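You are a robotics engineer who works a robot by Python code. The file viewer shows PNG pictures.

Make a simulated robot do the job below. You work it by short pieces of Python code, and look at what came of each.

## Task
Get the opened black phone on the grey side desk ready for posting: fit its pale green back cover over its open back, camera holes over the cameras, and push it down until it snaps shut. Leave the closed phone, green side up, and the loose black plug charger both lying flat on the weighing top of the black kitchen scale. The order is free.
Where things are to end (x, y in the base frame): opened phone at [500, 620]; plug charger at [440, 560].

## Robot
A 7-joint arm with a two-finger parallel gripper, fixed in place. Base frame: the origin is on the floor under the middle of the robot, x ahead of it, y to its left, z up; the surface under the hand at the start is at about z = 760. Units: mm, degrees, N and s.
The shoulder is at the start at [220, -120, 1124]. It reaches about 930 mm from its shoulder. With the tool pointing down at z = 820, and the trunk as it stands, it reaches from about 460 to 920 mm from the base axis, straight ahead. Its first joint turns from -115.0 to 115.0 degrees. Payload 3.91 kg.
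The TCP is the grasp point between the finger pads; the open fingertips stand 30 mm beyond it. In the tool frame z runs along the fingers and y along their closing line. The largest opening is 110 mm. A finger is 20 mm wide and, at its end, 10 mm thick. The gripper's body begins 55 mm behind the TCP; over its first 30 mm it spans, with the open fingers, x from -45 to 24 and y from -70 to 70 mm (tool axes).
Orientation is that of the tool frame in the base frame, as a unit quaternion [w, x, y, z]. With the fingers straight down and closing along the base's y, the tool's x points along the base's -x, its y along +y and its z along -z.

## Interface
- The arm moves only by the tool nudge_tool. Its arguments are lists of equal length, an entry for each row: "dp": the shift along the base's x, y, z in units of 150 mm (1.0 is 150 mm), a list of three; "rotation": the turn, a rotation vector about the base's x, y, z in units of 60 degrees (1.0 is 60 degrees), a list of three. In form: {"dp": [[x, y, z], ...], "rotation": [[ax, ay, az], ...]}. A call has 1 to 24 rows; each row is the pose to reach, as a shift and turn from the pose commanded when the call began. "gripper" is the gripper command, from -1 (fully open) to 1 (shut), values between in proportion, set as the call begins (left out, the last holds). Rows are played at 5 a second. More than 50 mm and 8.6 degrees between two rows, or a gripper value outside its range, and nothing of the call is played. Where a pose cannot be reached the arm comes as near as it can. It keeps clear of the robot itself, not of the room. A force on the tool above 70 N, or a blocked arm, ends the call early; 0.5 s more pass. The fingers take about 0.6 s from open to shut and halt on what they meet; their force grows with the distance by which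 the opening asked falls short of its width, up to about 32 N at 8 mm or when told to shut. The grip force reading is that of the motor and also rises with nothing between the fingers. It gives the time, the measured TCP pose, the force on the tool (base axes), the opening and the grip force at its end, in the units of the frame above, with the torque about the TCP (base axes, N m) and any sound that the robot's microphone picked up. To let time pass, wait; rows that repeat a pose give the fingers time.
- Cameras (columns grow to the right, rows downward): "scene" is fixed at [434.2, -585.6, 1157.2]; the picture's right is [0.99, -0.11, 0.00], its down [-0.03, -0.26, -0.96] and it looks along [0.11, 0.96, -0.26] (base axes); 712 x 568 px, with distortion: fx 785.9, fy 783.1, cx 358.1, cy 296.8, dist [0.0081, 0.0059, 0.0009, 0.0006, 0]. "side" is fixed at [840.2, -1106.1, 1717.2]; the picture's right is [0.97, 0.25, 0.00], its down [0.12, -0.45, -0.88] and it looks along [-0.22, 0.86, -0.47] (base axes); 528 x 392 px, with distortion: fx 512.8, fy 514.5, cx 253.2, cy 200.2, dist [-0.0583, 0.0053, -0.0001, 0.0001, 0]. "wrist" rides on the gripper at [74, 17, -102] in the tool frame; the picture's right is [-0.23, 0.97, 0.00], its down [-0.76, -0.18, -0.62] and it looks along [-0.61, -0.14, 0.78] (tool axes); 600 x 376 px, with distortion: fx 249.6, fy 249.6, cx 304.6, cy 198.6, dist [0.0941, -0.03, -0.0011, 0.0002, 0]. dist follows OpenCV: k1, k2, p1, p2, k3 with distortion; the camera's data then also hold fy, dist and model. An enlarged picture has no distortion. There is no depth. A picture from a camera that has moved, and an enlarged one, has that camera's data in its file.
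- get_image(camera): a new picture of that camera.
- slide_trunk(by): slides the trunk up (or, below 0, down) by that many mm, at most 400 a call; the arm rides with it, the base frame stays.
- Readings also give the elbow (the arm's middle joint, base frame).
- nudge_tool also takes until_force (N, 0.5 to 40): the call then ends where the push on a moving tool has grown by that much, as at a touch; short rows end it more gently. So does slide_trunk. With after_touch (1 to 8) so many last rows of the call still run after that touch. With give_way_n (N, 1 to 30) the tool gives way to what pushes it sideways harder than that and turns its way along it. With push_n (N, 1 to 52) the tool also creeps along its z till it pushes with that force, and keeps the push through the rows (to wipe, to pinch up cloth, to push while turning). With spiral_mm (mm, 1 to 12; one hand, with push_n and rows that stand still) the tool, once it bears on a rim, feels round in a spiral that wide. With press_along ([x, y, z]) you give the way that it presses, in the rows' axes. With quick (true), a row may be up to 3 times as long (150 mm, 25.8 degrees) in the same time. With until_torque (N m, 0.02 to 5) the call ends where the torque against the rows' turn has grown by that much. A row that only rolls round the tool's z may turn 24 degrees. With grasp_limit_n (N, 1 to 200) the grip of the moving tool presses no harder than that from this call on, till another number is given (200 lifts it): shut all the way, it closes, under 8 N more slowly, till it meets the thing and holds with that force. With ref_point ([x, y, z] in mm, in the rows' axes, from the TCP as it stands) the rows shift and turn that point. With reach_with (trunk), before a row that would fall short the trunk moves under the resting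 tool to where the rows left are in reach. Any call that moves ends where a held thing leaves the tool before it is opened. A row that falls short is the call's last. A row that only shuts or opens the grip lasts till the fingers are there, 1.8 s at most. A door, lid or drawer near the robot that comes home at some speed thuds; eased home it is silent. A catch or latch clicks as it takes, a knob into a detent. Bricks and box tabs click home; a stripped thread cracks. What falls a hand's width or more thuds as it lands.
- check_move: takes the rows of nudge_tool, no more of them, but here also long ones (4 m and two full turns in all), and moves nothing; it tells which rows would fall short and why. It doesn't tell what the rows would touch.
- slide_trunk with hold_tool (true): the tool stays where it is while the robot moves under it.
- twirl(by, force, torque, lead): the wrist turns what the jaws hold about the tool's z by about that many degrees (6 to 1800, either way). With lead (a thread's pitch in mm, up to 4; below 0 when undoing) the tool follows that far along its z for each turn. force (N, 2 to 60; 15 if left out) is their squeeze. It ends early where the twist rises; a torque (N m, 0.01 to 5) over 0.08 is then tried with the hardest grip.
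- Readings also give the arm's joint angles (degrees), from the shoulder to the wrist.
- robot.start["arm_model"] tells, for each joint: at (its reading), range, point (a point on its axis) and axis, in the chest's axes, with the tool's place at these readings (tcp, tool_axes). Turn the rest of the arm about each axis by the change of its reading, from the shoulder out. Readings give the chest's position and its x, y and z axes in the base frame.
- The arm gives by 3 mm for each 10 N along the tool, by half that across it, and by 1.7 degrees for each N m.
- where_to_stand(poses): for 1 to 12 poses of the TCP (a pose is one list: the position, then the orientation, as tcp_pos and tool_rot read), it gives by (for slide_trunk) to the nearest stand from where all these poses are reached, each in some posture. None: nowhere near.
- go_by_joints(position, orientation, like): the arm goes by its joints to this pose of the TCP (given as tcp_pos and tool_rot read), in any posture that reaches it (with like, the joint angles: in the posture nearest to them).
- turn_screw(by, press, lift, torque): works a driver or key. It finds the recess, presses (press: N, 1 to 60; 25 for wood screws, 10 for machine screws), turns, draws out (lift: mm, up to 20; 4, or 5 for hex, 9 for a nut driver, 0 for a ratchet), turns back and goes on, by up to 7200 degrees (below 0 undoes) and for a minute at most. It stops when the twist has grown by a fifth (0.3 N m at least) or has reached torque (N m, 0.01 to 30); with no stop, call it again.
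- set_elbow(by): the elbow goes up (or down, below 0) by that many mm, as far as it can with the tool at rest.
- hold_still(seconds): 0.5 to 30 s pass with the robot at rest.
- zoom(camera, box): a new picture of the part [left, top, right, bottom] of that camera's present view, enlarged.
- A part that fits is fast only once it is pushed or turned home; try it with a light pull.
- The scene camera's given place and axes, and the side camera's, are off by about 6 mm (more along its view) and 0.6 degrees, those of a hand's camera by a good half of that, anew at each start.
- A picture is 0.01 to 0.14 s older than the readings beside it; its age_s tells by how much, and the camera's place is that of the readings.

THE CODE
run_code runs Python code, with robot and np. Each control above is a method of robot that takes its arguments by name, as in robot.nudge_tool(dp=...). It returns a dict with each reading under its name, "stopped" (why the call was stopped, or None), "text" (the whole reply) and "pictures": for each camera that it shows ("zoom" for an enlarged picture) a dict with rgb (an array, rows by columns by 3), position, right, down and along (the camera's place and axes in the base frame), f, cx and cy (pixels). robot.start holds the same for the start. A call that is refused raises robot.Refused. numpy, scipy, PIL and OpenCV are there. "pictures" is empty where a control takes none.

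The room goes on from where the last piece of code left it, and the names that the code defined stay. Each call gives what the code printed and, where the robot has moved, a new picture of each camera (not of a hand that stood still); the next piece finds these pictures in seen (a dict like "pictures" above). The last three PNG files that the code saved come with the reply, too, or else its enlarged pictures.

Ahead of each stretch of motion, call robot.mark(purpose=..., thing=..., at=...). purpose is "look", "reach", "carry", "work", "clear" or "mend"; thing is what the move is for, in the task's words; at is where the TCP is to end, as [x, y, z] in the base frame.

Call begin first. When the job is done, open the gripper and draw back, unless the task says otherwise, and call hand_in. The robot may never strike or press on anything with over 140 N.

Request:
begin()

```text
The code runs in /workdir/runs/start0.
time: 0.0
tcp_pos: [615.1, 260.9, 1027.8]
tool_rot: [-0.001, 0.0, 1.0, 0.0]
contact_force: [0.4, 0.0, 0.6]
wrist_torque: [-0.02, 0.0, 0.0]
finger_gap: 110.0
grasp_force: 0.0
joint angles: [-44.4, 36.1, -0.5, 91.3, 0.4, 52.6, 43.7]
elbow: [401.4, 59.2, 1411.2]
trunk travel left (down, up): [-699.0, 291.0]
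chest position: [220.9, 0.5, 1123.1]
chest axes: [[1.0, 0.0002, -0.0009], [-0.0002, 1.0, -0.0001], [0.0009, 0.0001, 1.0]]
at 0 s; pictures: scene, wrist, side
```

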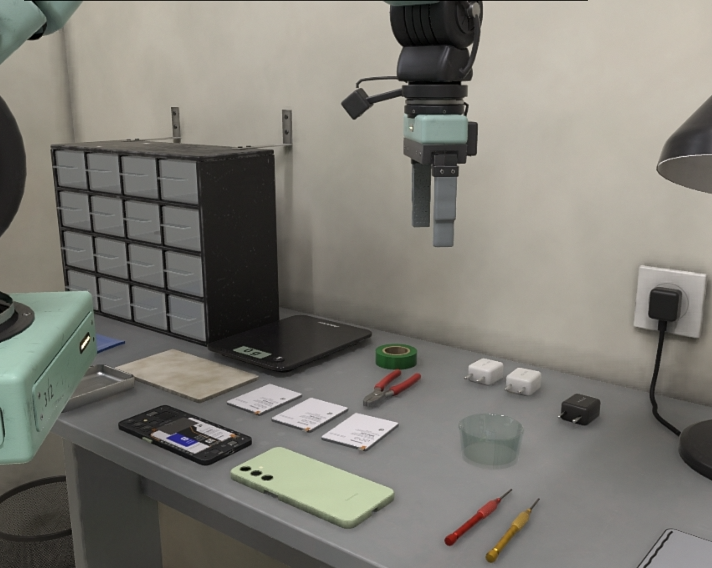

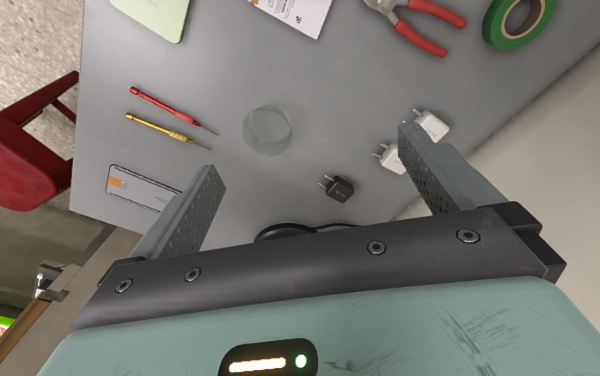

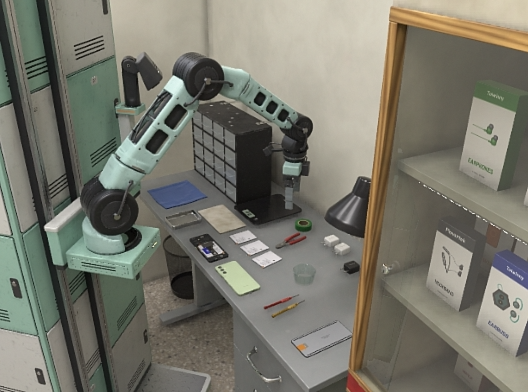

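```python
import numpy as np, cv2
from PIL import Image
print(robot.start.keys())
print(robot.start['arm_model'])
for k,v in robot.start['pictures'].items():
    print(k,{a:b for a,b in v.items() if a!='rgb'})
z1=robot.zoom(camera='scene',box=[100,380,280,500])
z2=robot.zoom(camera='scene',box=[220,420,410,550])
z3=robot.zoom(camera='scene',box=[200,280,390,400])
print({a:b for a,b in z1['pictures']['zoom'].items() if a!='rgb'}, z1['pictures']['zoom']['rgb'].shape)
```

```text
dict_keys(['stopped', 'text', 'time', 'tcp_pos', 'tool_rot', 'contact_force', 'wrist_torque', 'finger_gap', 'grasp_force', 'joint angles', 'elbow', 'trunk travel left (down, up)', 'chest position', 'chest axes', 'pictures', 'arm_model'])
{'at': [-44.37, 36.11, -0.54, 91.34, 0.42, 52.55, 43.67], 'range': [[-112.0, 112.0], [-18.0, 155.0], [-147.0, 147.0], [2.0, 147.0], [-164.0, 164.0], [-115.0, 115.0], [-172.0, 172.0]], 'point': [[-0.9, -120.1, -99.6], [-1.0, -120.1, 0.4], [47.1, -72.9, 92.9], [181.7, 58.4, 286.5], [260.4, 133.9, 250.9], [392.7, 260.1, 111.1], [392.7, 260.2, 41.1]], 'axis': [[0.0009, 0.0001, -1.0], [-0.6992, 0.7149, -0.0006], [0.4206, 0.412, 0.8083], [-0.6938, 0.7202, -0.0061], [0.5747, 0.5484, -0.6075], [-0.6906, 0.7233, -0.0003], [0.0007, 0.0002, -1.0]], 'slides': [False, False, False, False, False, False, False], 'tcp': [392.8, 260.2, -93.9], 'tool_axes': [[-1.0, -0.0001, -0.0007], [-0.0001, 1.0, 0.0002], [0.0007, 0.0002, -1.0]]}
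scene {'position': array([ 434.2, -585.6, 1157.2]), 'right': array([ 0.9937, -0.1122,  0.    ]), 'down': array([-0.0297, -0.2629, -0.9644]), 'along': array([ 0.1082,  0.9583, -0.2646]), 'f': 785.9, 'cx': 358.1, 'cy': 296.8, 'fy': 783.1, 'dist': array([0.0081, 0.0059, 0.0009, 0.0006, 0.    ]), 'model': 'radial', 'age_s': 0.094}
wrist {'position': array([ 541.7,  277.6, 1129.7]), 'right': array([ 2.265e-01,  9.740e-01, -5.000e-04]), 'down': array([ 0.7622, -0.1769,  0.6226]), 'along': array([ 0.6063, -0.1414, -0.7825]), 'f': 249.6, 'cx': 304.6, 'cy': 198.6, 'fy': 249.6, 'dist': array([ 0.0941, -0.03  , -0.0011,  0.0002,  0.    ]), 'model': 'radial', 'age_s': 0.043}
side {'position': array([  840.2, -1106.1,  1717.2]), 'right': array([0.9681, 0.2507, 0.    ]), 'down': array([ 0.1169, -0.4513, -0.8847]), 'along': array([-0.2218,  0.8564, -0.4662]), 'f': 512.8, 'cx': 253.2, 'cy': 200.2, 'fy': 514.5, 'dist': array([-0.0583,  0.0053, -0.0001,  0.0001,  0.    ]), 'model': 'radial', 'age_s': 0.048}
{'position': array([ 434.2, -585.6, 1157.2]), 'right': array([ 0.9937, -0.1122,  0.    ]), 'down': array([-0.0297, -0.2629, -0.9644]), 'along': array([ 0.1082,  0.9583, -0.2646]), 'f': 3110.2, 'cx': 1020.8, 'cy': -282.5, 'age_s': 0.094} (571, 712, 3)
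at 0 s; pictures: 002_zoom.png, 003_zoom.png, 004_zoom.png
```

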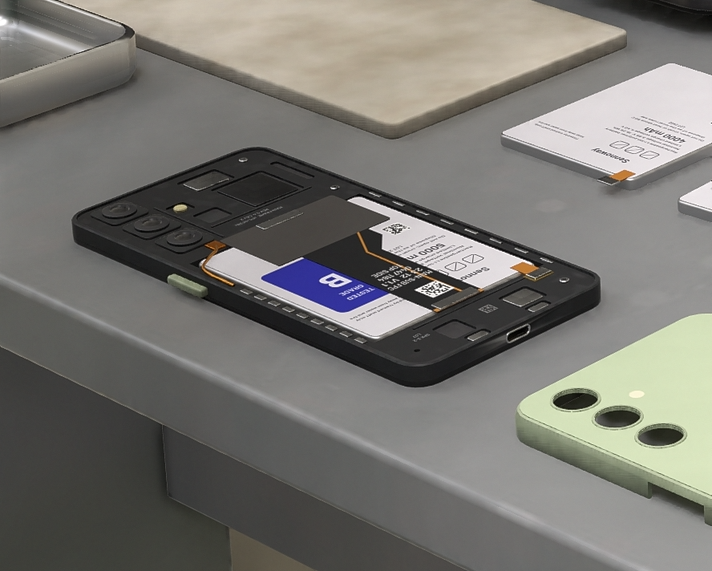

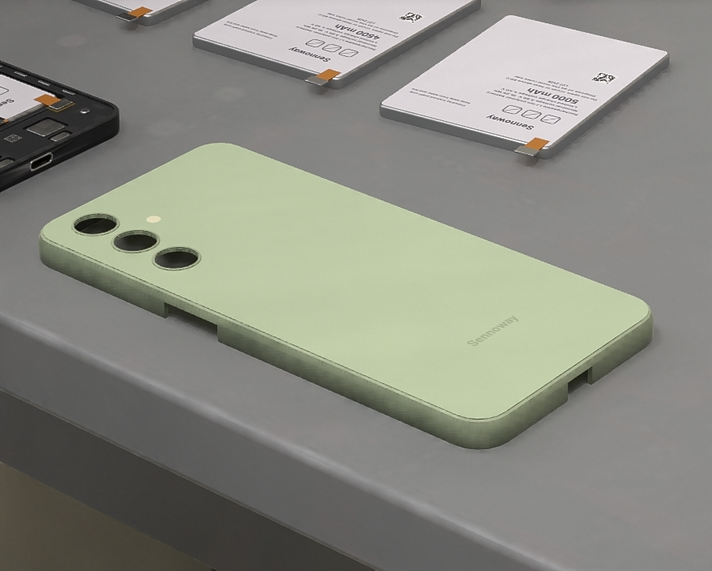

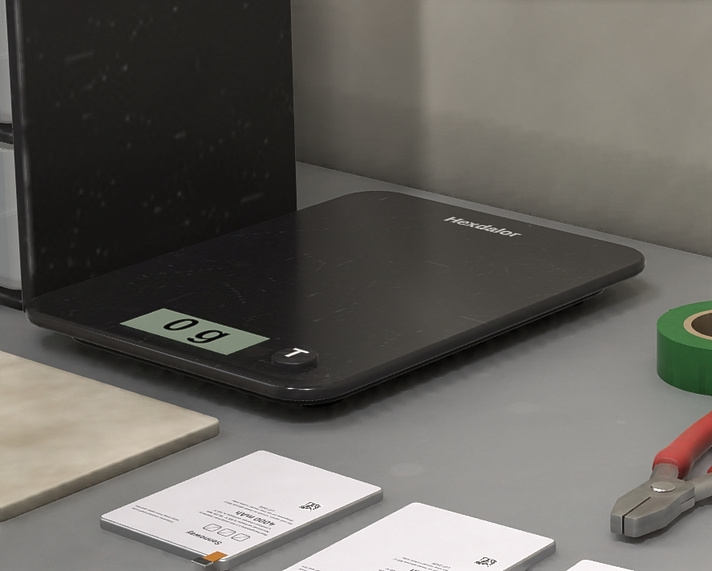

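```python
from scipy.spatial.transform import Rotation as Rot
def ray(p,u,v):
    fx=p['f']; fy=p.get('fy',fx)
    if 'dist' in p:
        K=np.array([[fx,0,p['cx']],[0,fy,p['cy']],[0,0,1]])
        x,y=cv2.undistortPoints(np.array([[[u,v]]],float),K,np.array(p['dist']))[0,0]
    else:
        x=(u-p['cx'])/fx;y=(v-p['cy'])/fy
    d=x*np.array(p['right'])+y*np.array(p['down'])+np.array(p['along'])
    return np.array(p['position'],float),d/np.linalg.norm(d)
def onz(p,u,v,z):
    o,d=ray(p,u,v); return o+d*(z-o[2])/d[2]
def proj(p,P):
    P=np.atleast_2d(P).astype(float)-np.array(p['position'])
    c=np.stack([P@np.array(p['right']),P@np.array(p['down']),P@np.array(p['along'])],1)
    fx=p['f']; fy=p.get('fy',fx)
    K=np.array([[fx,0,p['cx']],[0,fy,p['cy']],[0,0,1]])
    return cv2.projectPoints(c,np.zeros(3),np.zeros(3),K,np.array(p.get('dist',np.zeros(5))))[0][:,0]
def tri(obs):
    A=np.zeros((3,3));b=np.zeros(3);rs=[]
    for p,u,v in obs:
        o,d=ray(p,u,v);M=np.eye(3)-np.outer(d,d);A+=M;b+=M@o;rs.append((o,M))
    X=np.linalg.solve(A,b)
    return X,[np.linalg.norm(M@(X-o)) for o,M in rs]
def Z(cam,box): return robot.zoom(camera=cam,box=box)['pictures']['zoom']
sP=z1['pictures']['zoom'];sC=z2['pictures']['zoom'];sS=z3['pictures']['zoom']
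sCh=Z('scene',[530,370,630,450])
dPC=Z('side',[180,220,280,300])
dS=Z('side',[220,180,320,250])
np.set_printoptions(precision=2,suppress=True)
```

```text
at 0 s; pictures: 005_zoom.png, 006_zoom.png, 007_zoom.png
```

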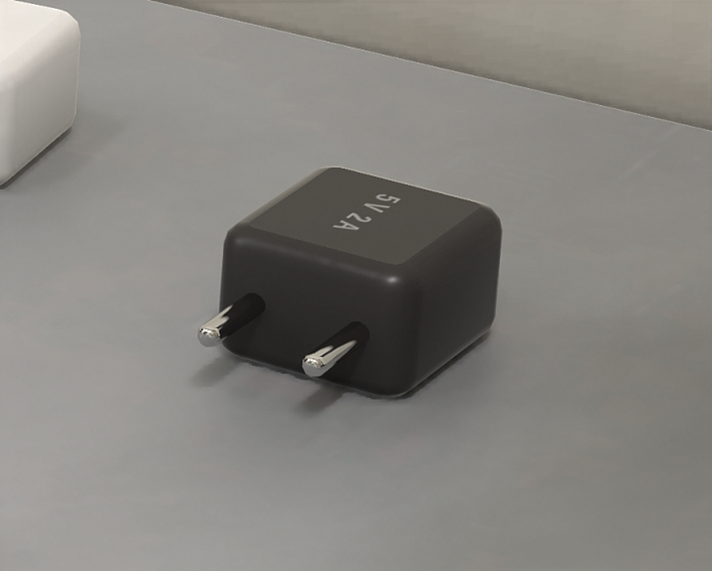

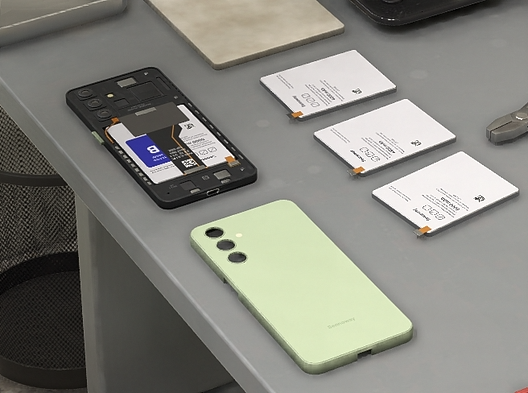

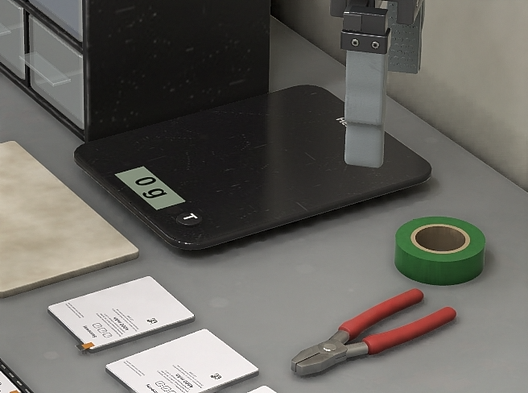

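```python
print('cover holes')
for a,b in [((95,224),(214,233)),((136,241),(226,245)),((177,258),(237,258))]:
    print(tri([(sC,*a),(dPC,*b)]))
print('T',tri([(sS,296,354),(dS,189,217)]))
print('disp',tri([(sS,120,323),(dS,114,175)]),tri([(sS,227,354),(dS,157,209)]),tri([(sS,270,340),(dS,185,202)]),tri([(sS,164,309),(dS,141,166)]))
print('usb',tri([(sP,518,333),(dPC,212,192)]))
print('bat tabs',tri([(sC,536,144),(dPC,424,229)]),tri([(sC,326,75),(dPC,359,170)]))
for z in (760,768):
  print('z',z)
  print('cover',[onz(sC,*q,z) for q in [(22,232),(213,133),(672,303),(484,432)]])
  print('phone',[onz(sP,*q,z) for q in [(58,217),(261,141),(618,275),(420,374)]])
print('scale',[onz(sS,*q,780) for q in [(10,308),(362,184),(665,255),(303,398)]])
print('scale',[onz(dS,*q,780) for q in [(66,148),(310,80),(442,172),(183,247)]])
print('charger',[onz(sCh,*q,783) for q in [(243,226),(330,168),(480,207),(398,265)]])
w0=robot.start['pictures']['wrist']
wCh=Z('wrist',[300,160,380,215])
wC=Z('wrist',[90,0,350,100])
sAll=Z('side',[140,90,400,370])
```

```text
cover holes
(array([400.35, 168.27, 766.37]), [np.float64(0.5809048975636792), np.float64(0.580904897563567)])
(array([411.78, 157.97, 765.96]), [np.float64(0.6505334961760523), np.float64(0.6505334961759592)])
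(array([423.11, 145.31, 766.75]), [np.float64(0.5254415978215239), np.float64(0.5254415978215673)])
T (array([440.02, 480.72, 775.85]), [np.float64(1.2154401541706485), np.float64(1.2154401541707704)])
disp (array([371.64, 530.37, 773.54]), [np.float64(0.9135504997954079), np.float64(0.9135504997954692)]) (array([413.88, 491.66, 772.76]), [np.float64(0.9441698299198052), np.float64(0.9441698299197798)]) (array([430.41, 506.58, 772.56]), [np.float64(0.9663348762865926), np.float64(0.9663348762863785)]) (array([387.89, 546.47, 773.86]), [np.float64(1.7151970278612707), np.float64(1.7151970278611397)])
usb (array([382.94, 218.25, 762.  ]), [np.float64(0.9475381226630561), np.float64(0.9475381226629773)])
bat tabs (array([529.7 , 213.36, 761.61]), [np.float64(0.5564135816416091), np.float64(0.5564135816417503)]) (array([469.97, 272.29, 759.76]), [np.float64(0.3666272762565858), np.float64(0.36662727625643343)])
z 760
cover [array([379.84, 177.03, 760.  ]), array([434.14, 233.81, 760.  ]), array([555.34, 117.09, 760.  ]), array([498.69,  59.37, 760.  ])]
phone [array([240.86, 314.7 , 760.  ]), array([295.15, 367.39, 760.  ]), array([410.76, 254.9 , 760.  ]), array([357.82, 198.75, 760.  ])]
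z 768
cover [array([380.94, 161.67, 768.  ]), array([434.14, 217.31, 768.  ]), array([552.9 , 102.94, 768.  ]), array([497.39,  46.38, 768.  ])]
phone [array([244.76, 296.57, 768.  ]), array([297.95, 348.2 , 768.  ]), array([411.23, 237.97, 768.  ]), array([359.36, 182.95, 768.  ])]
scale [array([329.61, 532.55, 780.  ]), array([473.79, 689.01, 780.  ]), array([595.21, 570.82, 780.  ]), array([442.5 , 419.21, 780.  ])]
scale [array([329.12, 550.73, 780.  ]), array([478.4, 702.1, 780. ]), array([600.12, 583.6 , 780.  ]), array([446.78, 434.72, 780.  ])]
charger [array([780.6 , 264.32, 783.  ]), array([805.02, 287.45, 783.  ]), array([823.98, 267.76, 783.  ]), array([800.33, 245.42, 783.  ])]
at 0 s; pictures: 008_zoom.png, 009_zoom.png, 010_zoom.png
```

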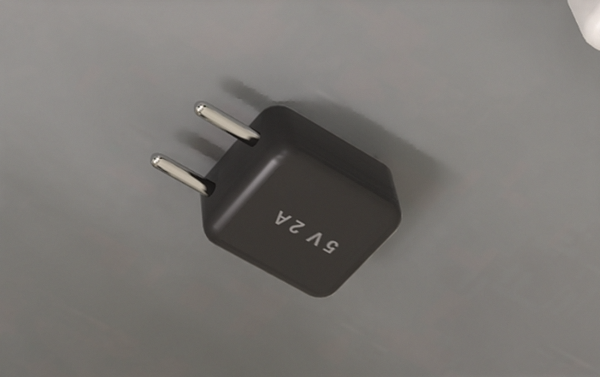

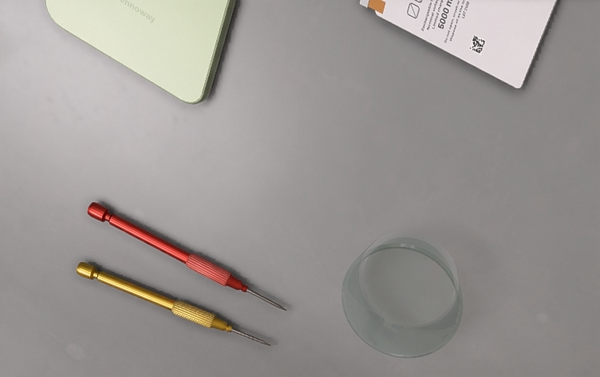

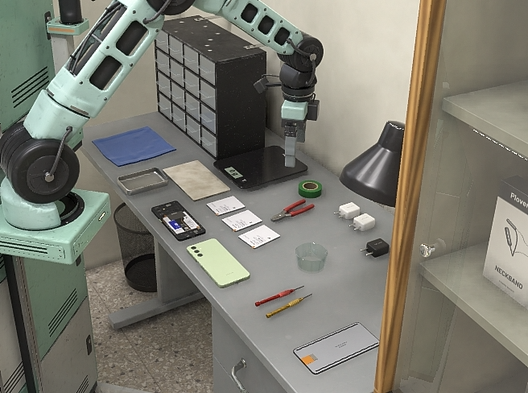

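```python
sL=Z('scene',[412,80,712,500])
sK=Z('scene',[40,90,400,380])
dL=Z('side',[280,160,400,300])
```

```text
at 0 s; pictures: 011_zoom.png, 012_zoom.png, 013_zoom.png
```

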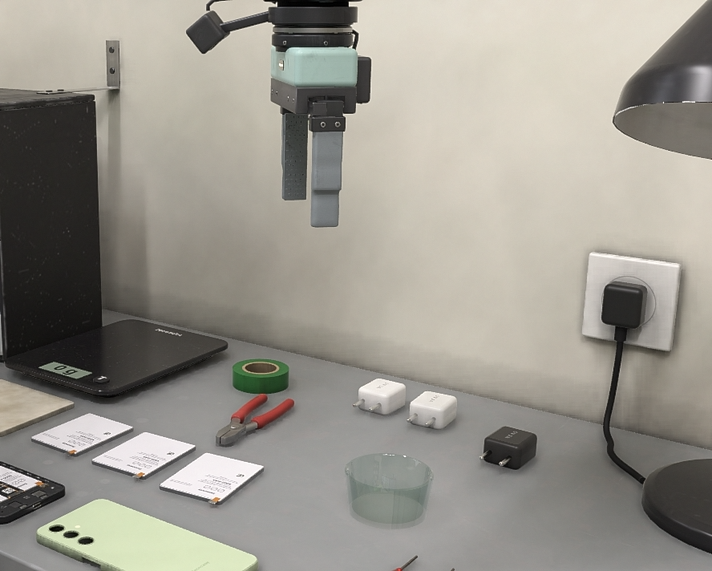

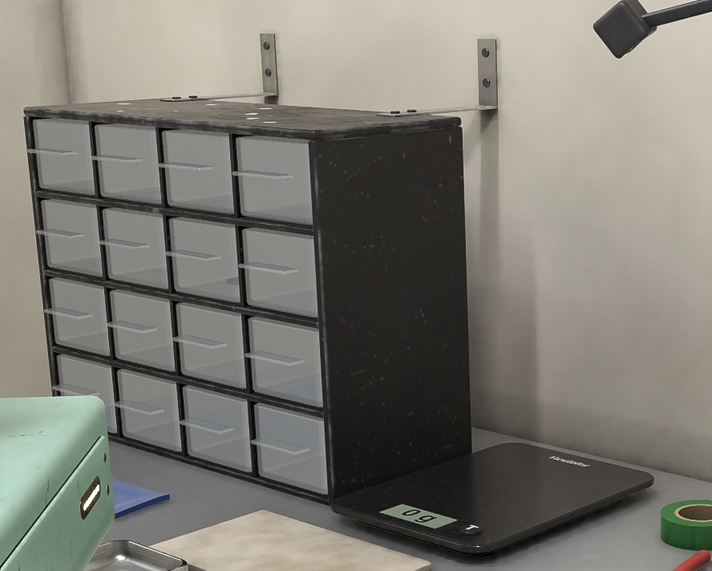

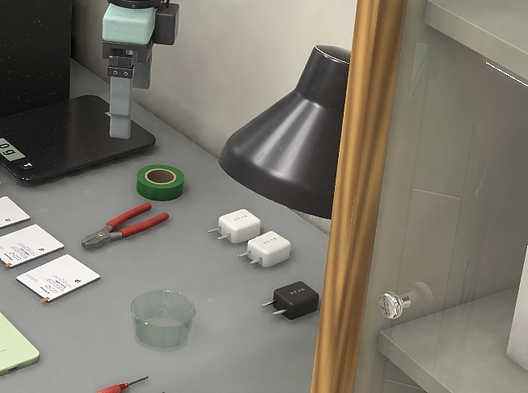

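```python
sH=Z('scene',[300,0,560,260])
dH=Z('side',[250,110,330,215])
sF=Z('scene',[380,150,500,255])
```

```text
at 0 s; pictures: 014_zoom.png, 015_zoom.png, 016_zoom.png
```

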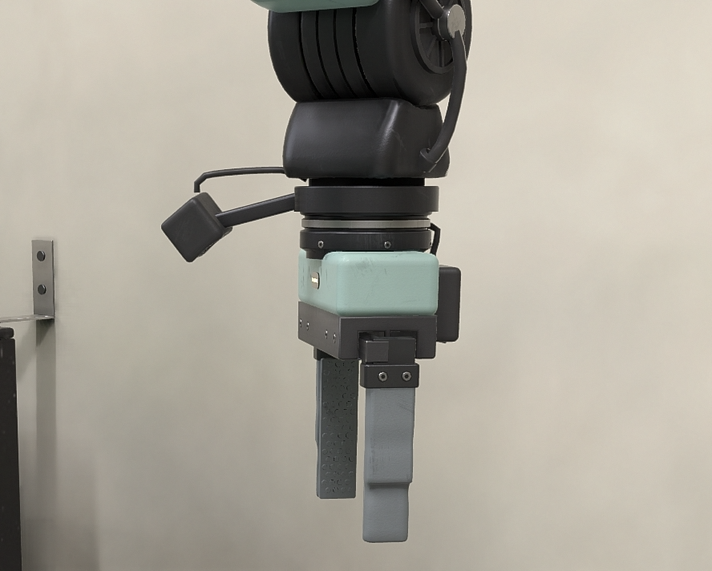

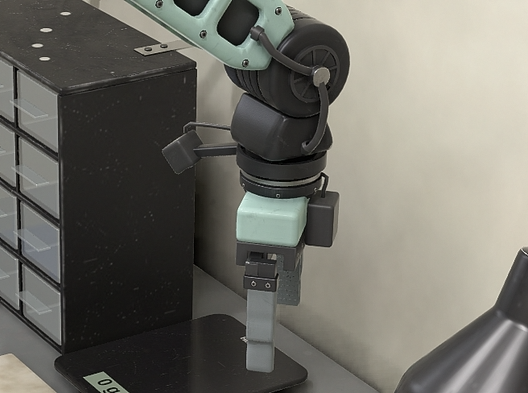

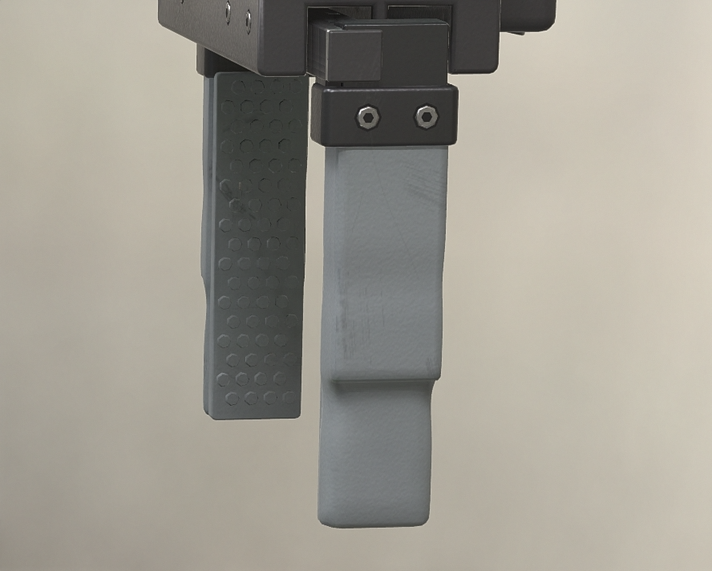

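```python
a=np.radians(45)
U=np.array([np.cos(a),-np.sin(a),0]);V=np.array([np.sin(a),np.cos(a),0]);ZZ=np.array([0,0,1.])
uv=lambda P:np.array([P@U,P@V,P[2]])
xy=lambda u,v,z:u*U+v*V+z*ZZ
T0=np.array(robot.start['tcp_pos'])
print('tips',proj(sF,[T0+[0,55,-30],T0+[0,-65,-30]]),'seen (256,418) (375,526)', sF['f'])
print(proj(dH,[T0+[0,-65,-30]]),'seen (260,372)',dH['f'])
for n,o in dict(pin1=[(sCh,208,336),(wCh,200,106),(dL,263,307)],pin2=[(sCh,313,367),(wCh,156,159),(dL,273,316)],txt=[(sCh,366,212),(wCh,305,232),(dL,296,291)]).items():
    X,e=tri(o);print(n,X,uv(X),np.array(e)); X,e=tri(o[:2]);print('  ',X,uv(X),np.array(e))
for n,o in dict(cabTopFront=[(sK,316,132),(dH,60,90)],cabTopBack=[(sK,460,118),(dH,196,63)],cabBotFront=[(sK,332,505),(dH,62,362)]).items():
    X,e=tri(o);print(n,X,uv(X),np.array(e))
print('desk back',[uv(onz(sL,*q,758)) for q in [(104,310),(300,358),(712,445)]], uv(onz(sCh,160,2,758)),uv(onz(sCh,710,130,758)))
print('desk back wrist',[uv(onz(w0,*q,758)) for q in [(598,40),(468,157)]])
print('scale',[uv(onz(sS,*q,773.5)) for q in [(10,308),(362,184),(665,255),(303,398)]])
print('scale',[uv(onz(dS,*q,773.5)) for q in [(66,148),(310,80),(442,172),(183,247)]])
print('lamp left rim',tri([(sL,613,118),(dL,219,162)]),uv(tri([(sL,613,118),(dL,219,162)])[0]))
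print('targets',uv(np.array([500,620,0])),uv(np.array([440,560,0])))
print('lamp base left',uv(onz(sL,643,505,760)))
o,d=ray(sL,623,305); t=(830-o@V)/(d@V); print('plug',uv(o+t*d))
print('white',uv(tri([(sL,433,397),(dL,270,240)])[0]))
```

```text
tips [[274.   390.22]
 [396.01 498.08]] seen (256,418) (375,526) 4257.8
[[264.6  366.25]] seen (260,372) 1919.5
pin1 [774.94 257.03 766.78] [366.21 729.72 766.78] [2.   5.45 3.85]
   [776.57 258.55 767.5 ] [366.3  731.94 767.5 ] [3.55 3.55]
pin2 [787.91 243.05 766.75] [385.27 729.   766.75] [1.96 5.83 4.26]
   [789.77 244.73 767.51] [385.4  731.5  767.51] [3.7 3.7]
txt [809.18 276.95 780.57] [376.34 768.01 780.57] [2.18 5.7  3.64]
   [811.45 278.58 780.51] [376.8  770.77 780.51] [3.79 3.79]
cabTopFront [ 332.18  603.78 1051.35] [-192.05  661.83 1051.35] [2.04 2.04]
cabTopBack [ 442.02  718.78 1050.36] [-195.7   820.81 1050.36] [0.42 0.42]
cabBotFront [333.78 580.74 761.72] [-174.63  646.67  761.72] [1.16 1.16]
desk back [array([-248.23,  882.  ,  758.  ]), array([ 70.39, 879.14, 758.  ]), array([513.2 , 908.64, 758.  ])] [279.45 892.53 758.  ] [390.75 893.9  758.  ]
desk back wrist [array([ 44.48, 906.59, 758.  ]), array([223.75, 915.77, 758.  ])]
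scale [array([-158.4 ,  621.99,  773.5 ]), array([-167.23,  838.24,  773.5 ]), array([  5.12, 840.56, 773.5 ]), array([  4.33, 621.66, 773.5 ])]
scale [array([-167.33,  627.77,  773.5 ]), array([-168.83,  841.83,  773.5 ]), array([  2.22, 844.13, 773.5 ]), array([ -0.96, 628.94, 773.5 ])]
lamp left rim (array([ 734.12,   -1.03, 1092.07]), [np.float64(1.8502564927098994), np.float64(1.8502564927096898)]) [ 519.83  518.38 1092.07]
targets [-84.85 791.96   0.  ] [-84.85 707.11   0.  ]
lamp base left [502.83 737.43 760.  ]
plug [442.5  830.   899.15]
white [276.56 807.72 779.16]
at 0 s; pictures: none, as the robot has not moved
```

```python
def q2R(q): return Rot.from_quat([q[1],q[2],q[3],q[0]])
def R2q(R): x,y,z,w=R.as_quat(); return [w,x,y,z]
R0=q2R([0,0,1,0])
def yawR(d): return Rot.from_euler('z',d,degrees=True)*R0
def yaw_of(q): return (q2R(q)*R0.inv()).as_euler('ZYX',degrees=True)
cmdP=np.array(robot.start['tcp_pos'],float); cmdR=q2R(robot.start['tool_rot'])
def gap2g(g): return float(np.clip(1-g/55,-1,1))
def plan(pts,R=None,step=40,astep=7.5,n=None,blend=35,rspan=(0,1)):
    """rows through waypoints with rounded corners and eased ends"""
    W=[cmdP]+[np.array(p,float) for p in pts]
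    path=[W[0]]
    for i in range(1,len(W)-1):
        a_,b_,c_=W[i-1],W[i],W[i+1]
        r1=min(blend,np.linalg.norm(a_-b_)*0.5); r2=min(blend,np.linalg.norm(c_-b_)*0.5)
        p0=b_+(a_-b_)/np.linalg.norm(a_-b_)*r1; p2=b_+(c_-b_)/np.linalg.norm(c_-b_)*r2
        for t in np.linspace(0,1,12): path.append((1-t)**2*p0+2*t*(1-t)*b_+t*t*p2)
    path.append(W[-1]); path=np.array(path)
    s=np.r_[0,np.cumsum(np.linalg.norm(np.diff(path,axis=0),axis=1))]; L=max(s[-1],1e-9)
    rv=np.zeros(3) if R is None else (R*cmdR.inv()).as_rotvec(degrees=True)
    def ease(t,k=0.25):
        vm=1/(1-k)
        return np.where(t<k,vm*t*t/(2*k),np.where(t>1-k,1-vm*(1-t)**2/(2*k),vm*(t-k/2)))
    for N in ([n] if n else range(2,25)):
        e=ease(np.arange(1,N+1)/N)
        P=np.stack([np.interp(e*L,s,path[:,k]) for k in range(3)],1)-cmdP
        A=np.outer(np.clip((e-rspan[0])/(rspan[1]-rspan[0]),0,1),rv)
        mp=np.linalg.norm(np.diff(np.vstack([np.zeros(3),P]),axis=0),axis=1).max()
        ma=np.linalg.norm(np.diff(np.vstack([np.zeros(3),A]),axis=0),axis=1).max()
        if mp<=step and ma<=astep: break
    return P,A
last=robot.start
def show(r):
    print(r['text']); print('uv',uv(np.array(r['tcp_pos'])),'ypr',yaw_of(r['tool_rot']),'cmd',cmdP,uv(cmdP))
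def rows(P,A=None,gap=None,quiet=False,**kw):
    global cmdP,cmdR,last
    P=np.array(P,float); A=np.zeros_like(P) if A is None else np.array(A,float)
    if gap is not None: kw['gripper']=gap2g(gap)
    r=robot.nudge_tool(dp=(P/150).tolist(),rotation=(A/60).tolist(),**kw)
    if r['stopped'] or 'push_n' in kw or 'give_way_n' in kw:
        cmdP=np.array(r['tcp_pos'],float); cmdR=q2R(r['tool_rot'])
    else:
        cmdP=cmdP+P[-1]; cmdR=Rot.from_rotvec(A[-1],degrees=True)*cmdR
    last=r
    if not quiet: show(r)
    return r
def go(pts,R=None,gap=None,step=40,astep=7.5,n=None,blend=35,rspan=(0,1),**kw):
    P,A=plan(pts,R,step,astep,n,blend,rspan); return rows(P,A,gap,**kw)
def chk(pts,R=None,**kw):
    P,A=plan(pts,R,**kw); print(len(P),robot.check_move(dp=(P/150).tolist(),rotation=(A/60).tolist())['text'])
poses=[[808,274,792]+R2q(yawR(45)),[440,560,808]+R2q(yawR(135)),[500,620,805]+R2q(yawR(135)),[465,135,790]+R2q(yawR(135)),[328,270,790]+R2q(yawR(135)),[328,270,850]+R2q(yawR(135))]
print(robot.where_to_stand(poses=poses)['text'])
tgt=xy(377,764,850)
chk([tgt+[-25,0,70],tgt],yawR(45))
```

```text
by: None
10 every row is in reach
at 0 s; pictures: scene, wrist, side
```

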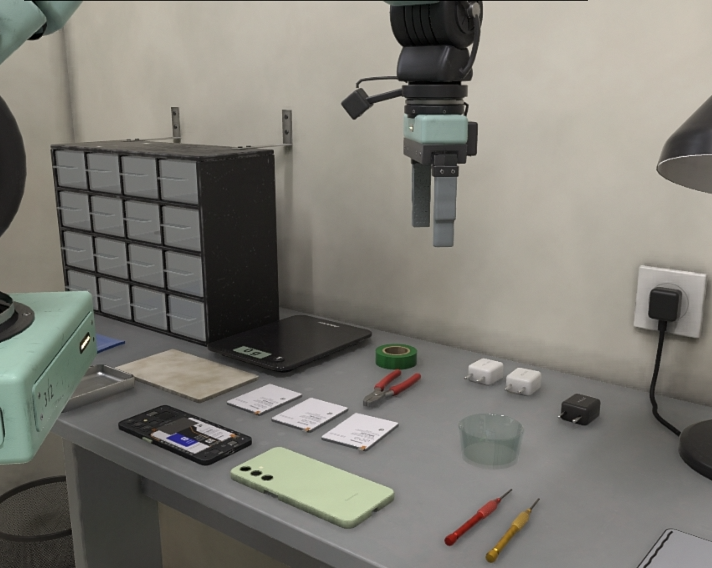

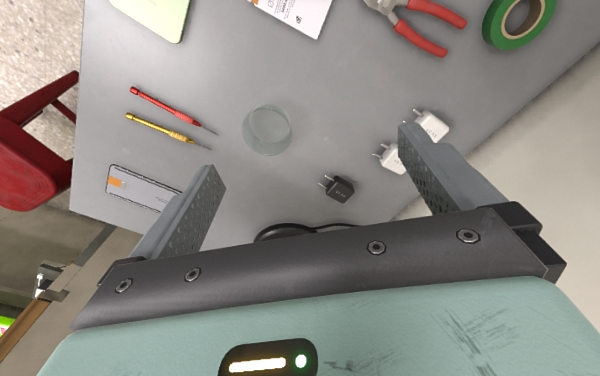

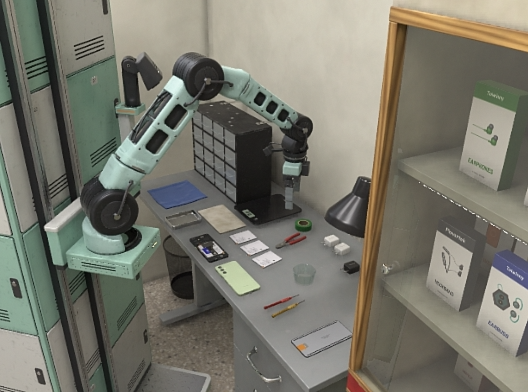

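```python
for p in poses:
    print(np.array(p),robot.where_to_stand(poses=[p])['text'])
def chk_abs(lst):
    P=np.array([np.array(p,float)-cmdP for p,R in lst]);A=np.array([(R*cmdR.inv()).as_rotvec(degrees=True) for p,R in lst])
    print(robot.check_move(dp=(P/150).tolist(),rotation=(A/60).tolist())['text'])
chk_abs([([808,274,792],yawR(45)),([700,350,880],yawR(80)),([440,560,808],yawR(135)),([440,500,880],yawR(135)),([465,135,790],yawR(135)),([328,270,850],yawR(135)),([328,270,790],yawR(135)),([500,620,805],yawR(135))])
```

```text
[808.   274.   792.     0.    -0.38   0.92   0.  ] by: None
[440.   560.   808.     0.    -0.92   0.38   0.  ] by: None
[500.   620.   805.     0.    -0.92   0.38   0.  ] by: None
[465.   135.   790.     0.    -0.92   0.38   0.  ] by: 0.0
[328.   270.   790.     0.    -0.92   0.38   0.  ] by: 0.0
[328.   270.   850.     0.    -0.92   0.38   0.  ] by: 0.0
would fall short: row 8 (row 8: the arm is stretched; short by 77.0 mm and 0.0 degrees; no clear posture reaches the last pose from here; with reach_with the robot looks for a place from which the rows are in reach)
at 0 s; pictures: scene, wrist, side
```

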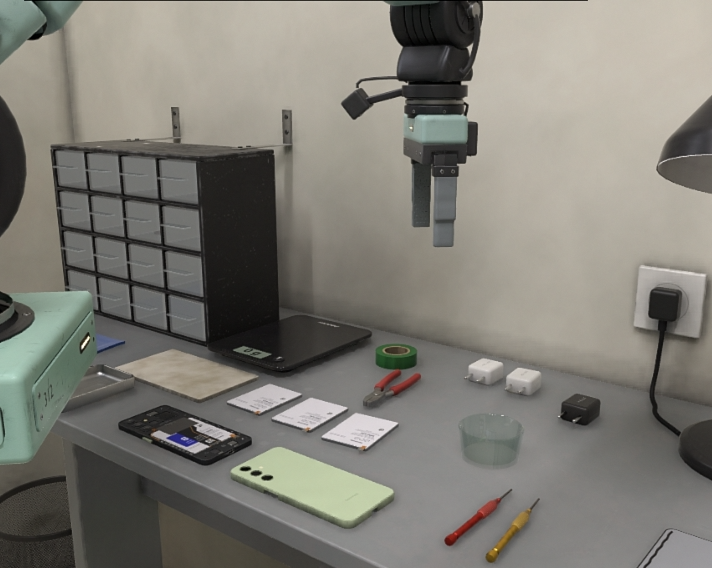

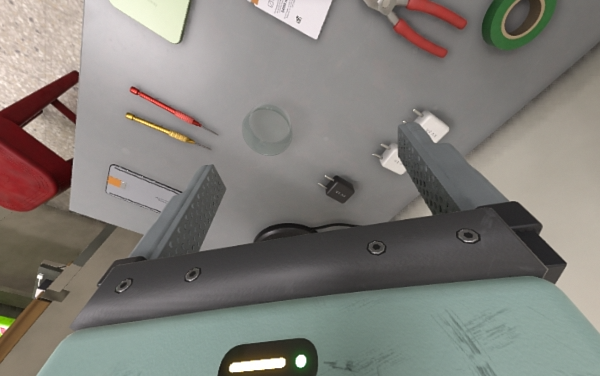

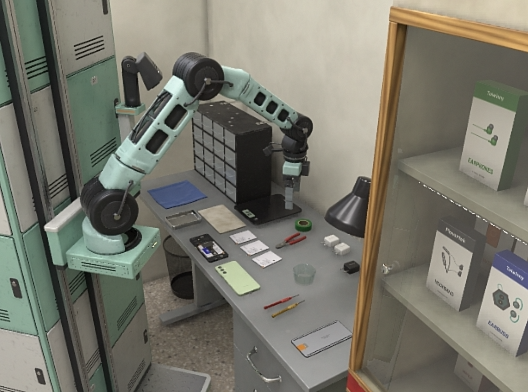

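```python
def leanR(yaw,lean): return yawR(yaw)*Rot.from_euler('y',lean,degrees=True)
Rc=leanR(45,-15); tz=Rc.apply([0,0,1]); print(uv(tz))
gC=xy(377,759,794); hov=gC-65*tz
print(robot.where_to_stand(poses=[list(gC)+R2q(Rc),list(xy(-85,697,809))+R2q(Rc)])['text'])
robot.mark(purpose='reach',thing='black plug charger',at=gC.tolist())
r=go([hov-50*tz,hov],Rc,gap=62,blend=50)
wA=Z('wrist',[200,60,400,200]); sA=Z('scene',[500,310,660,440])
shots=[('start',robot.start)]; shots.append(('hovCh',r))
```

```text
[-0.    0.26 -0.97]
by: -100.0
time: 3.0
tcp_pos: [789.0, 257.3, 860.0]
tool_rot: [0.123, -0.378, 0.916, 0.052]
contact_force: [0.0, 0.1, -1.0]
wrist_torque: [0.02, -0.01, -0.02]
finger_gap: 61.6
grasp_force: 0.0
joint angles: [-26.4, 63.6, 11.3, 70.4, -11.9, 32.1, -5.4]
elbow: [540.0, 43.6, 1260.6]
joints allow a turn about the tool's z of: [220.0, -190.0]
trunk travel left (down, up): [-699.0, 291.0]
chest position: [221.2, 0.4, 1123.0]
chest axes: [[1.0, 0.0, -0.0011], [0.0, 1.0, 0.0], [0.0011, 0.0, 1.0]]
uv [375.97 739.85 860.  ] ypr [ 44.83 -15.35   0.14] cmd [791.38 258.22 856.79] [377.   742.18 856.79]
at 3 s; pictures: scene, wrist, side, 030_zoom.png, 031_zoom.png
```

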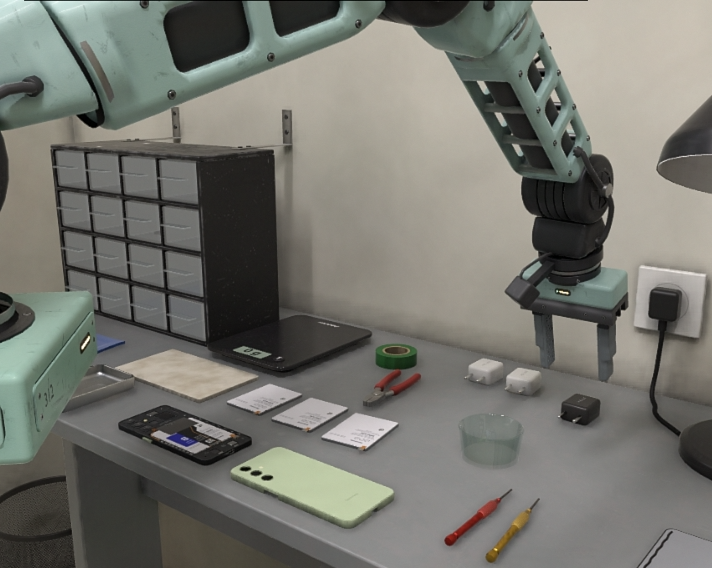

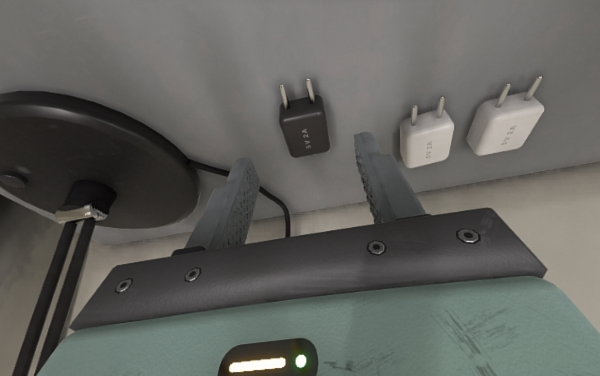

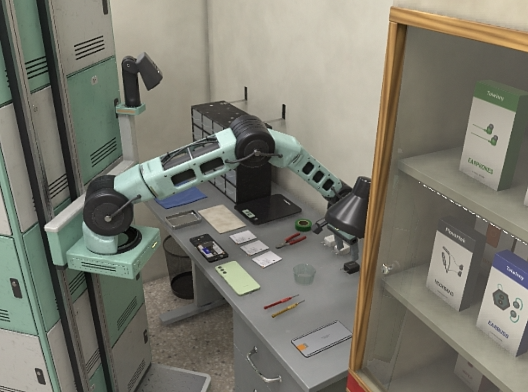

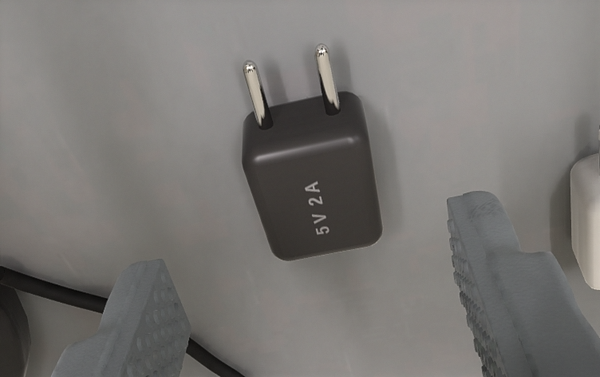

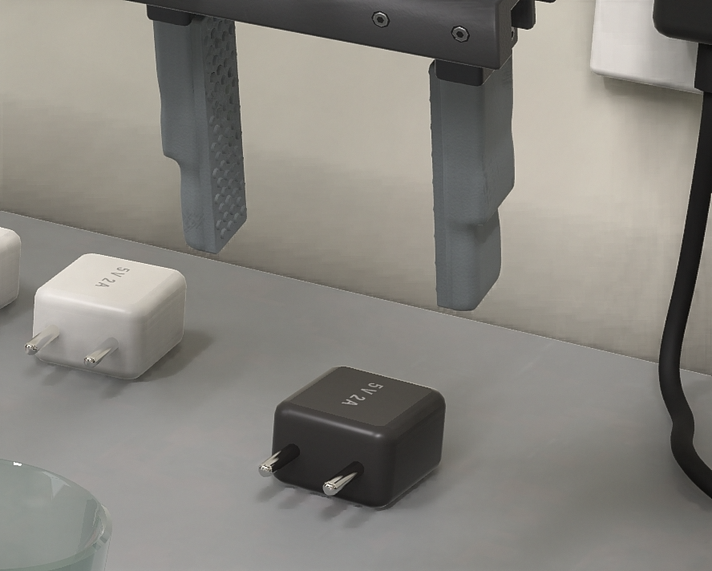

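```python
g=robot.get_image(camera='wrist'); print(g['text']); print(g['pictures']['wrist']['position'], wA['position'], r['pictures'].keys())
if 'wrist' in r['pictures']: print(r['pictures']['wrist']['position'])
for n,o in dict(pin1=[(wA,322,49),(wCh,200,106),(sCh,208,336)],pin2=[(wA,250,66),(wCh,156,159),(sCh,313,367)],txt=[(wA,318,209),(wCh,305,232),(sCh,366,212)]).items():
    X,e=tri(o);print(n,X,uv(X),np.array(e)); X,e=tri(o[:2]);print('  ',X,uv(X),np.array(e))
def cam_in_tool(p,r):
    R=q2R(r['tool_rot']).inv(); 
    return R.apply(p['position']-np.array(r['tcp_pos'])),R.apply(p['right']),R.apply(p['down']),R.apply(p['along'])
print(cam_in_tool(w0,robot.start)); print(cam_in_tool(wA,r))
def tool_pts(r,pts): return np.array(r['tcp_pos'])+q2R(r['tool_rot']).apply(pts)
h=61.6/2
print(proj(wA,tool_pts(r,[[10,h,30],[10,-h,30],[-10,h,30],[-10,-h,30],[10,h+10,30],[10,-h-10,30]])))
print(proj(sA,tool_pts(r,[[10,h,30],[10,-h,30],[-10,h,30],[-10,-h,30],[10,h+10,30],[10,-h-10,30]])))
```

```text
taken
[709.1 199.4 938.7] [709.1 199.4 938.7] dict_keys([])
pin1 [778.03 259.   767.47] [367.   733.29 767.47] [2.36 2.47 4.72]
   [779.22 258.41 770.26] [368.27 733.71 770.26] [0.21 0.21]
pin2 [791.15 245.18 767.63] [386.06 732.8  767.63] [2.38 2.6  4.87]
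   [791.85 244.66 771.24] [386.92 732.92 771.24] [0.16 0.16]
txt [812.75 278.89 781.  ] [377.5  771.91 781.  ] [2.62 2.52 5.09]
   [813.89 278.34 783.76] [378.69 772.32 783.76] [0.14 0.14]
(array([  73.6 ,   16.7 , -101.75]), array([-0.23,  0.97,  0.  ]), array([-0.76, -0.18, -0.62]), array([-0.61, -0.14,  0.78]))
(array([  73.18,   15.51, -101.66]), array([-0.23,  0.97,  0.  ]), array([-0.76, -0.18, -0.62]), array([-0.61, -0.14,  0.78]))
[[458.38 191.39]
 [170.3  252.74]
 [467.33 275.34]
 [200.59 327.41]
 [508.63 180.69]
 [126.75 262.02]]
[[228.91 232.51]
 [444.34 283.19]
 [260.54 196.1 ]
 [474.19 244.61]
 [195.52 224.65]
 [480.97 291.81]]
at 3 s; pictures: none, as the robot has not moved
```

```python
gC=xy(378.7,767,793)
robot.mark(purpose='reach',thing='black plug charger',at=gC.tolist())
r=go([gC],step=22)
r=rows([[0,0,0]],gap=0,grasp_limit_n=18)
```

```text
time: 4.4
tcp_pos: [808.4, 273.0, 793.5]
tool_rot: [0.123, -0.379, 0.916, 0.05]
contact_force: [1.4, 1.0, 0.6]
wrist_torque: [-0.01, -0.02, -0.01]
finger_gap: 61.6
grasp_force: 0.0
joint angles: [-27.8, 74.5, 11.1, 58.0, -12.0, 33.4, -6.3]
elbow: [549.9, 59.4, 1189.7]
joints allow a turn about the tool's z of: [210.0, -190.0]
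trunk travel left (down, up): [-699.0, 291.0]
chest position: [221.3, 0.5, 1123.0]
chest axes: [[1.0, 0.0, -0.0012], [0.0, 1.0, -0.0001], [0.0012, 0.0001, 1.0]]
uv [378.58 764.67 793.5 ] ypr [ 44.97 -15.26  -0.1 ] cmd [810.13 274.57 793.  ] [378.7 767.  793. ]
time: 7.4
tcp_pos: [808.5, 272.8, 793.3]
tool_rot: [0.121, -0.378, 0.917, 0.052]
contact_force: [-0.6, 0.7, -0.1]
mean force: [0.09, -0.01, 0.1]
wrist_torque: [0.02, 0.0, -0.01]
finger_gap: 0.1
grasp_force: 0.1
joint angles: [-27.7, 74.6, 11.2, 57.8, -12.0, 33.8, -6.4]
elbow: [549.4, 63.0, 1189.5]
joints allow a turn about the tool's z of: [210.0, -190.0]
trunk travel left (down, up): [-699.0, 291.0]
chest position: [221.3, 0.5, 1123.0]
chest axes: [[1.0, 0.0, -0.0012], [0.0, 1.0, 0.0], [0.0012, 0.0, 1.0]]
uv [378.8  764.59 793.3 ] ypr [ 44.77 -15.13   0.23] cmd [810.13 274.57 793.  ] [378.7 767.  793. ]
at 7 s; pictures: scene, wrist, side
```

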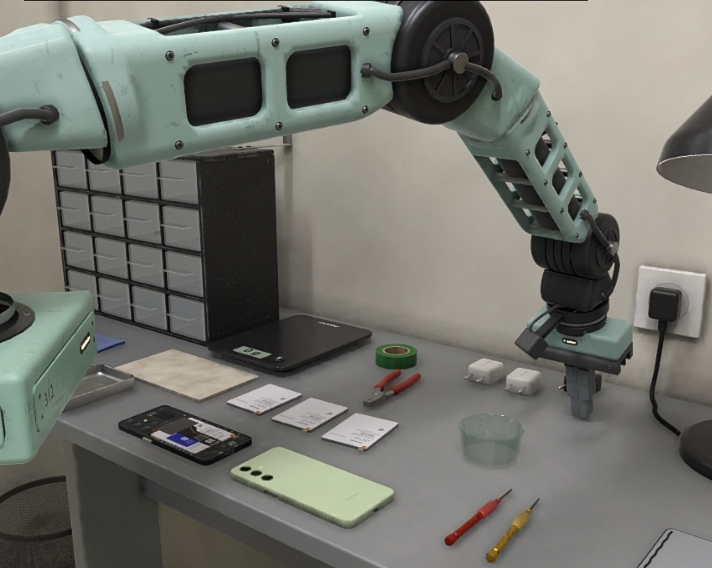

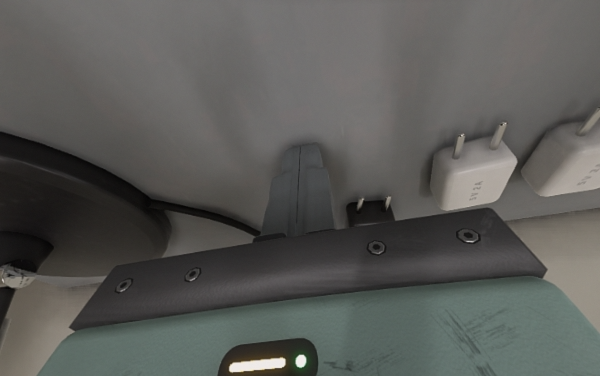

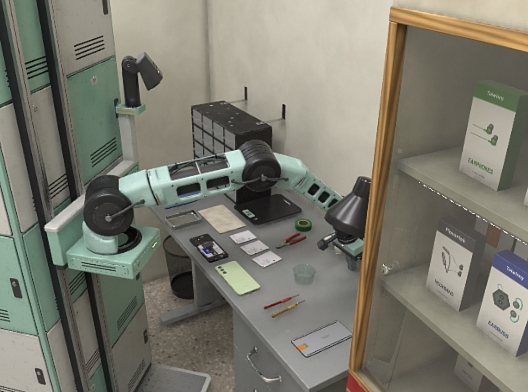

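```python
wB=Z('wrist',[320,175,420,245]); sB=Z('scene',[530,340,650,430]); dB=Z('side',[310,220,400,290])
rB=r
```

```text
at 7 s; pictures: 037_zoom.png, 038_zoom.png, 039_zoom.png
```

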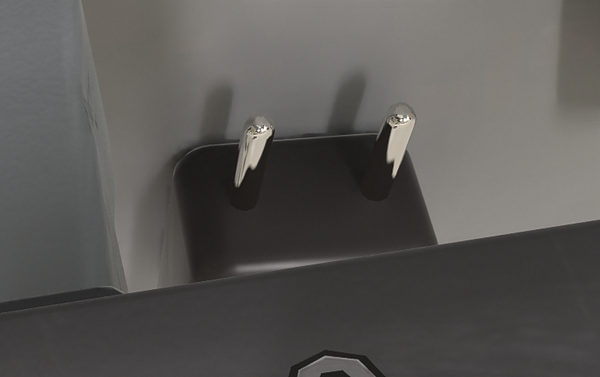

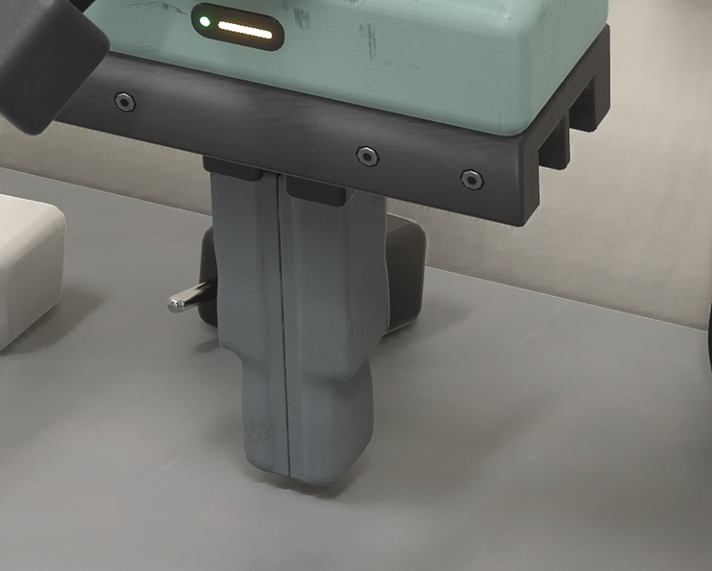

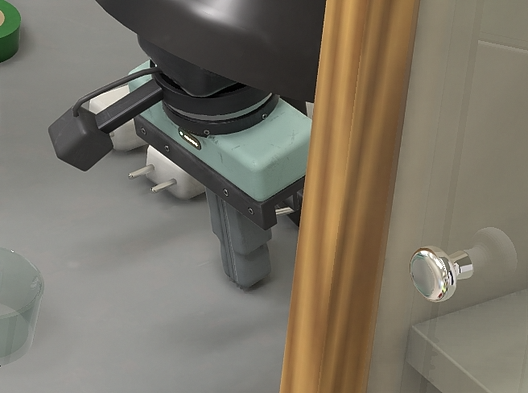

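```python
p1=onz(wB,401,117,770.7);p2=onz(wB,259,129,770.7)
b1=onz(wB,376,188,770.7);b2=onz(wB,243,197,770.7)
print(uv(p1),uv(p2),uv(b1),uv(b2),np.linalg.norm(p1-p2))
print('scene new',uv(onz(sB,175,304,765)),'old',uv(onz(sCh,208,336,765)))
W=seen['wrist']
print('desk back',uv(onz(W,520,217,759)),uv(onz(W,598,208,759)))
print('white',uv(onz(W,461,136,771)),uv(onz(W,504,125,771)), uv(onz(W,445,208,783)))
sW=Z('scene',[600,240,712,440])
print(seen.keys())
```

```text
[328.79 819.64 770.7 ] [347.28 816.56 770.7 ] [331.58 836.12 770.7 ] [350.18 832.45 770.7 ] 18.744219592512344
scene new [323.69 818.74 765.  ] old [363.53 731.21 765.  ]
desk back [209.68 904.79 759.  ] [149.38 909.39 759.  ]
white [294.15 774.73 771.  ] [274.84 773.46 771.  ] [295.61 826.3  783.  ]
dict_keys(['scene', 'wrist', 'side'])
at 7 s; pictures: 040_zoom.png
```

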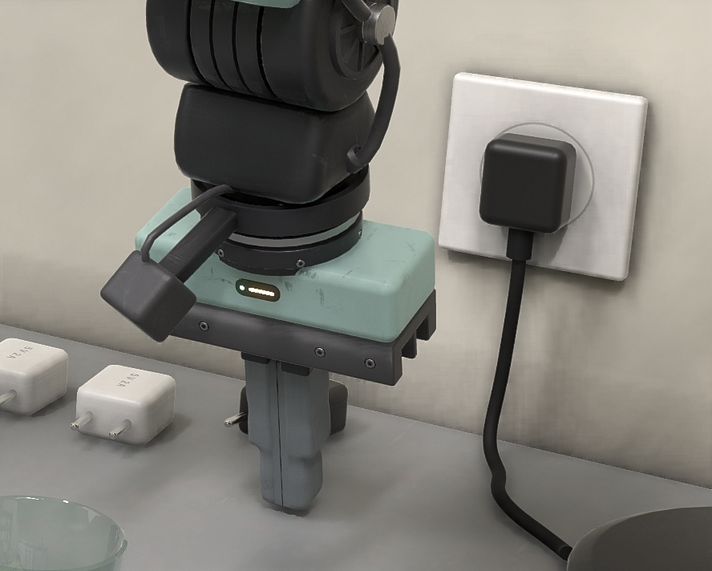

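```python
Rc=leanR(35.5,-32); tz=Rc.apply([0,0,1])
cC=xy(344.5,855.5,0); hd=np.array([tz[0],tz[1],0]);hd/=np.linalg.norm(hd)
gC=cC-hd*9+ZZ*792.5
hov=gC+ZZ*38-hd*12
P,A=plan([cmdP+ZZ*40+V*10,hov],Rc,step=25,blend=30)
print(robot.check_move(dp=(np.vstack([P,gC-cmdP])/150).tolist(),rotation=(np.vstack([A,A[-1]])/60).tolist())['text'])
robot.mark(purpose='mend',thing='black plug charger',at=gC.tolist())
r=rows(P,A,gap=56)
wA=Z('wrist',[200,60,400,200]); sA=Z('scene',[500,310,660,440])
```

```text
every row is in reach
time: 9.0
tcp_pos: [830.4, 348.6, 830.4]
tool_rot: [0.264, -0.294, 0.915, 0.086]
contact_force: [0.5, 0.3, -0.2]
wrist_torque: [-0.01, 0.0, -0.02]
finger_gap: 55.7
grasp_force: 0.1
joint angles: [-36.7, 73.4, 2.4, 57.0, -9.4, 17.5, 9.3]
elbow: [520.7, 108.1, 1198.9]
joints allow a turn about the tool's z of: [210.0, -210.0]
trunk travel left (down, up): [-699.0, 291.0]
chest position: [221.2, 0.5, 1123.0]
chest axes: [[1.0, -0.0002, -0.0012], [0.0002, 1.0, -0.0002], [0.0012, 0.0002, 1.0]]
uv [340.68 833.68 830.4 ] ypr [ 35.58 -32.23   0.15] cmd [831.43 349.14 830.5 ] [341.03 834.79 830.5 ]
at 9 s; pictures: scene, wrist, side, 043_zoom.png, 044_zoom.png
```

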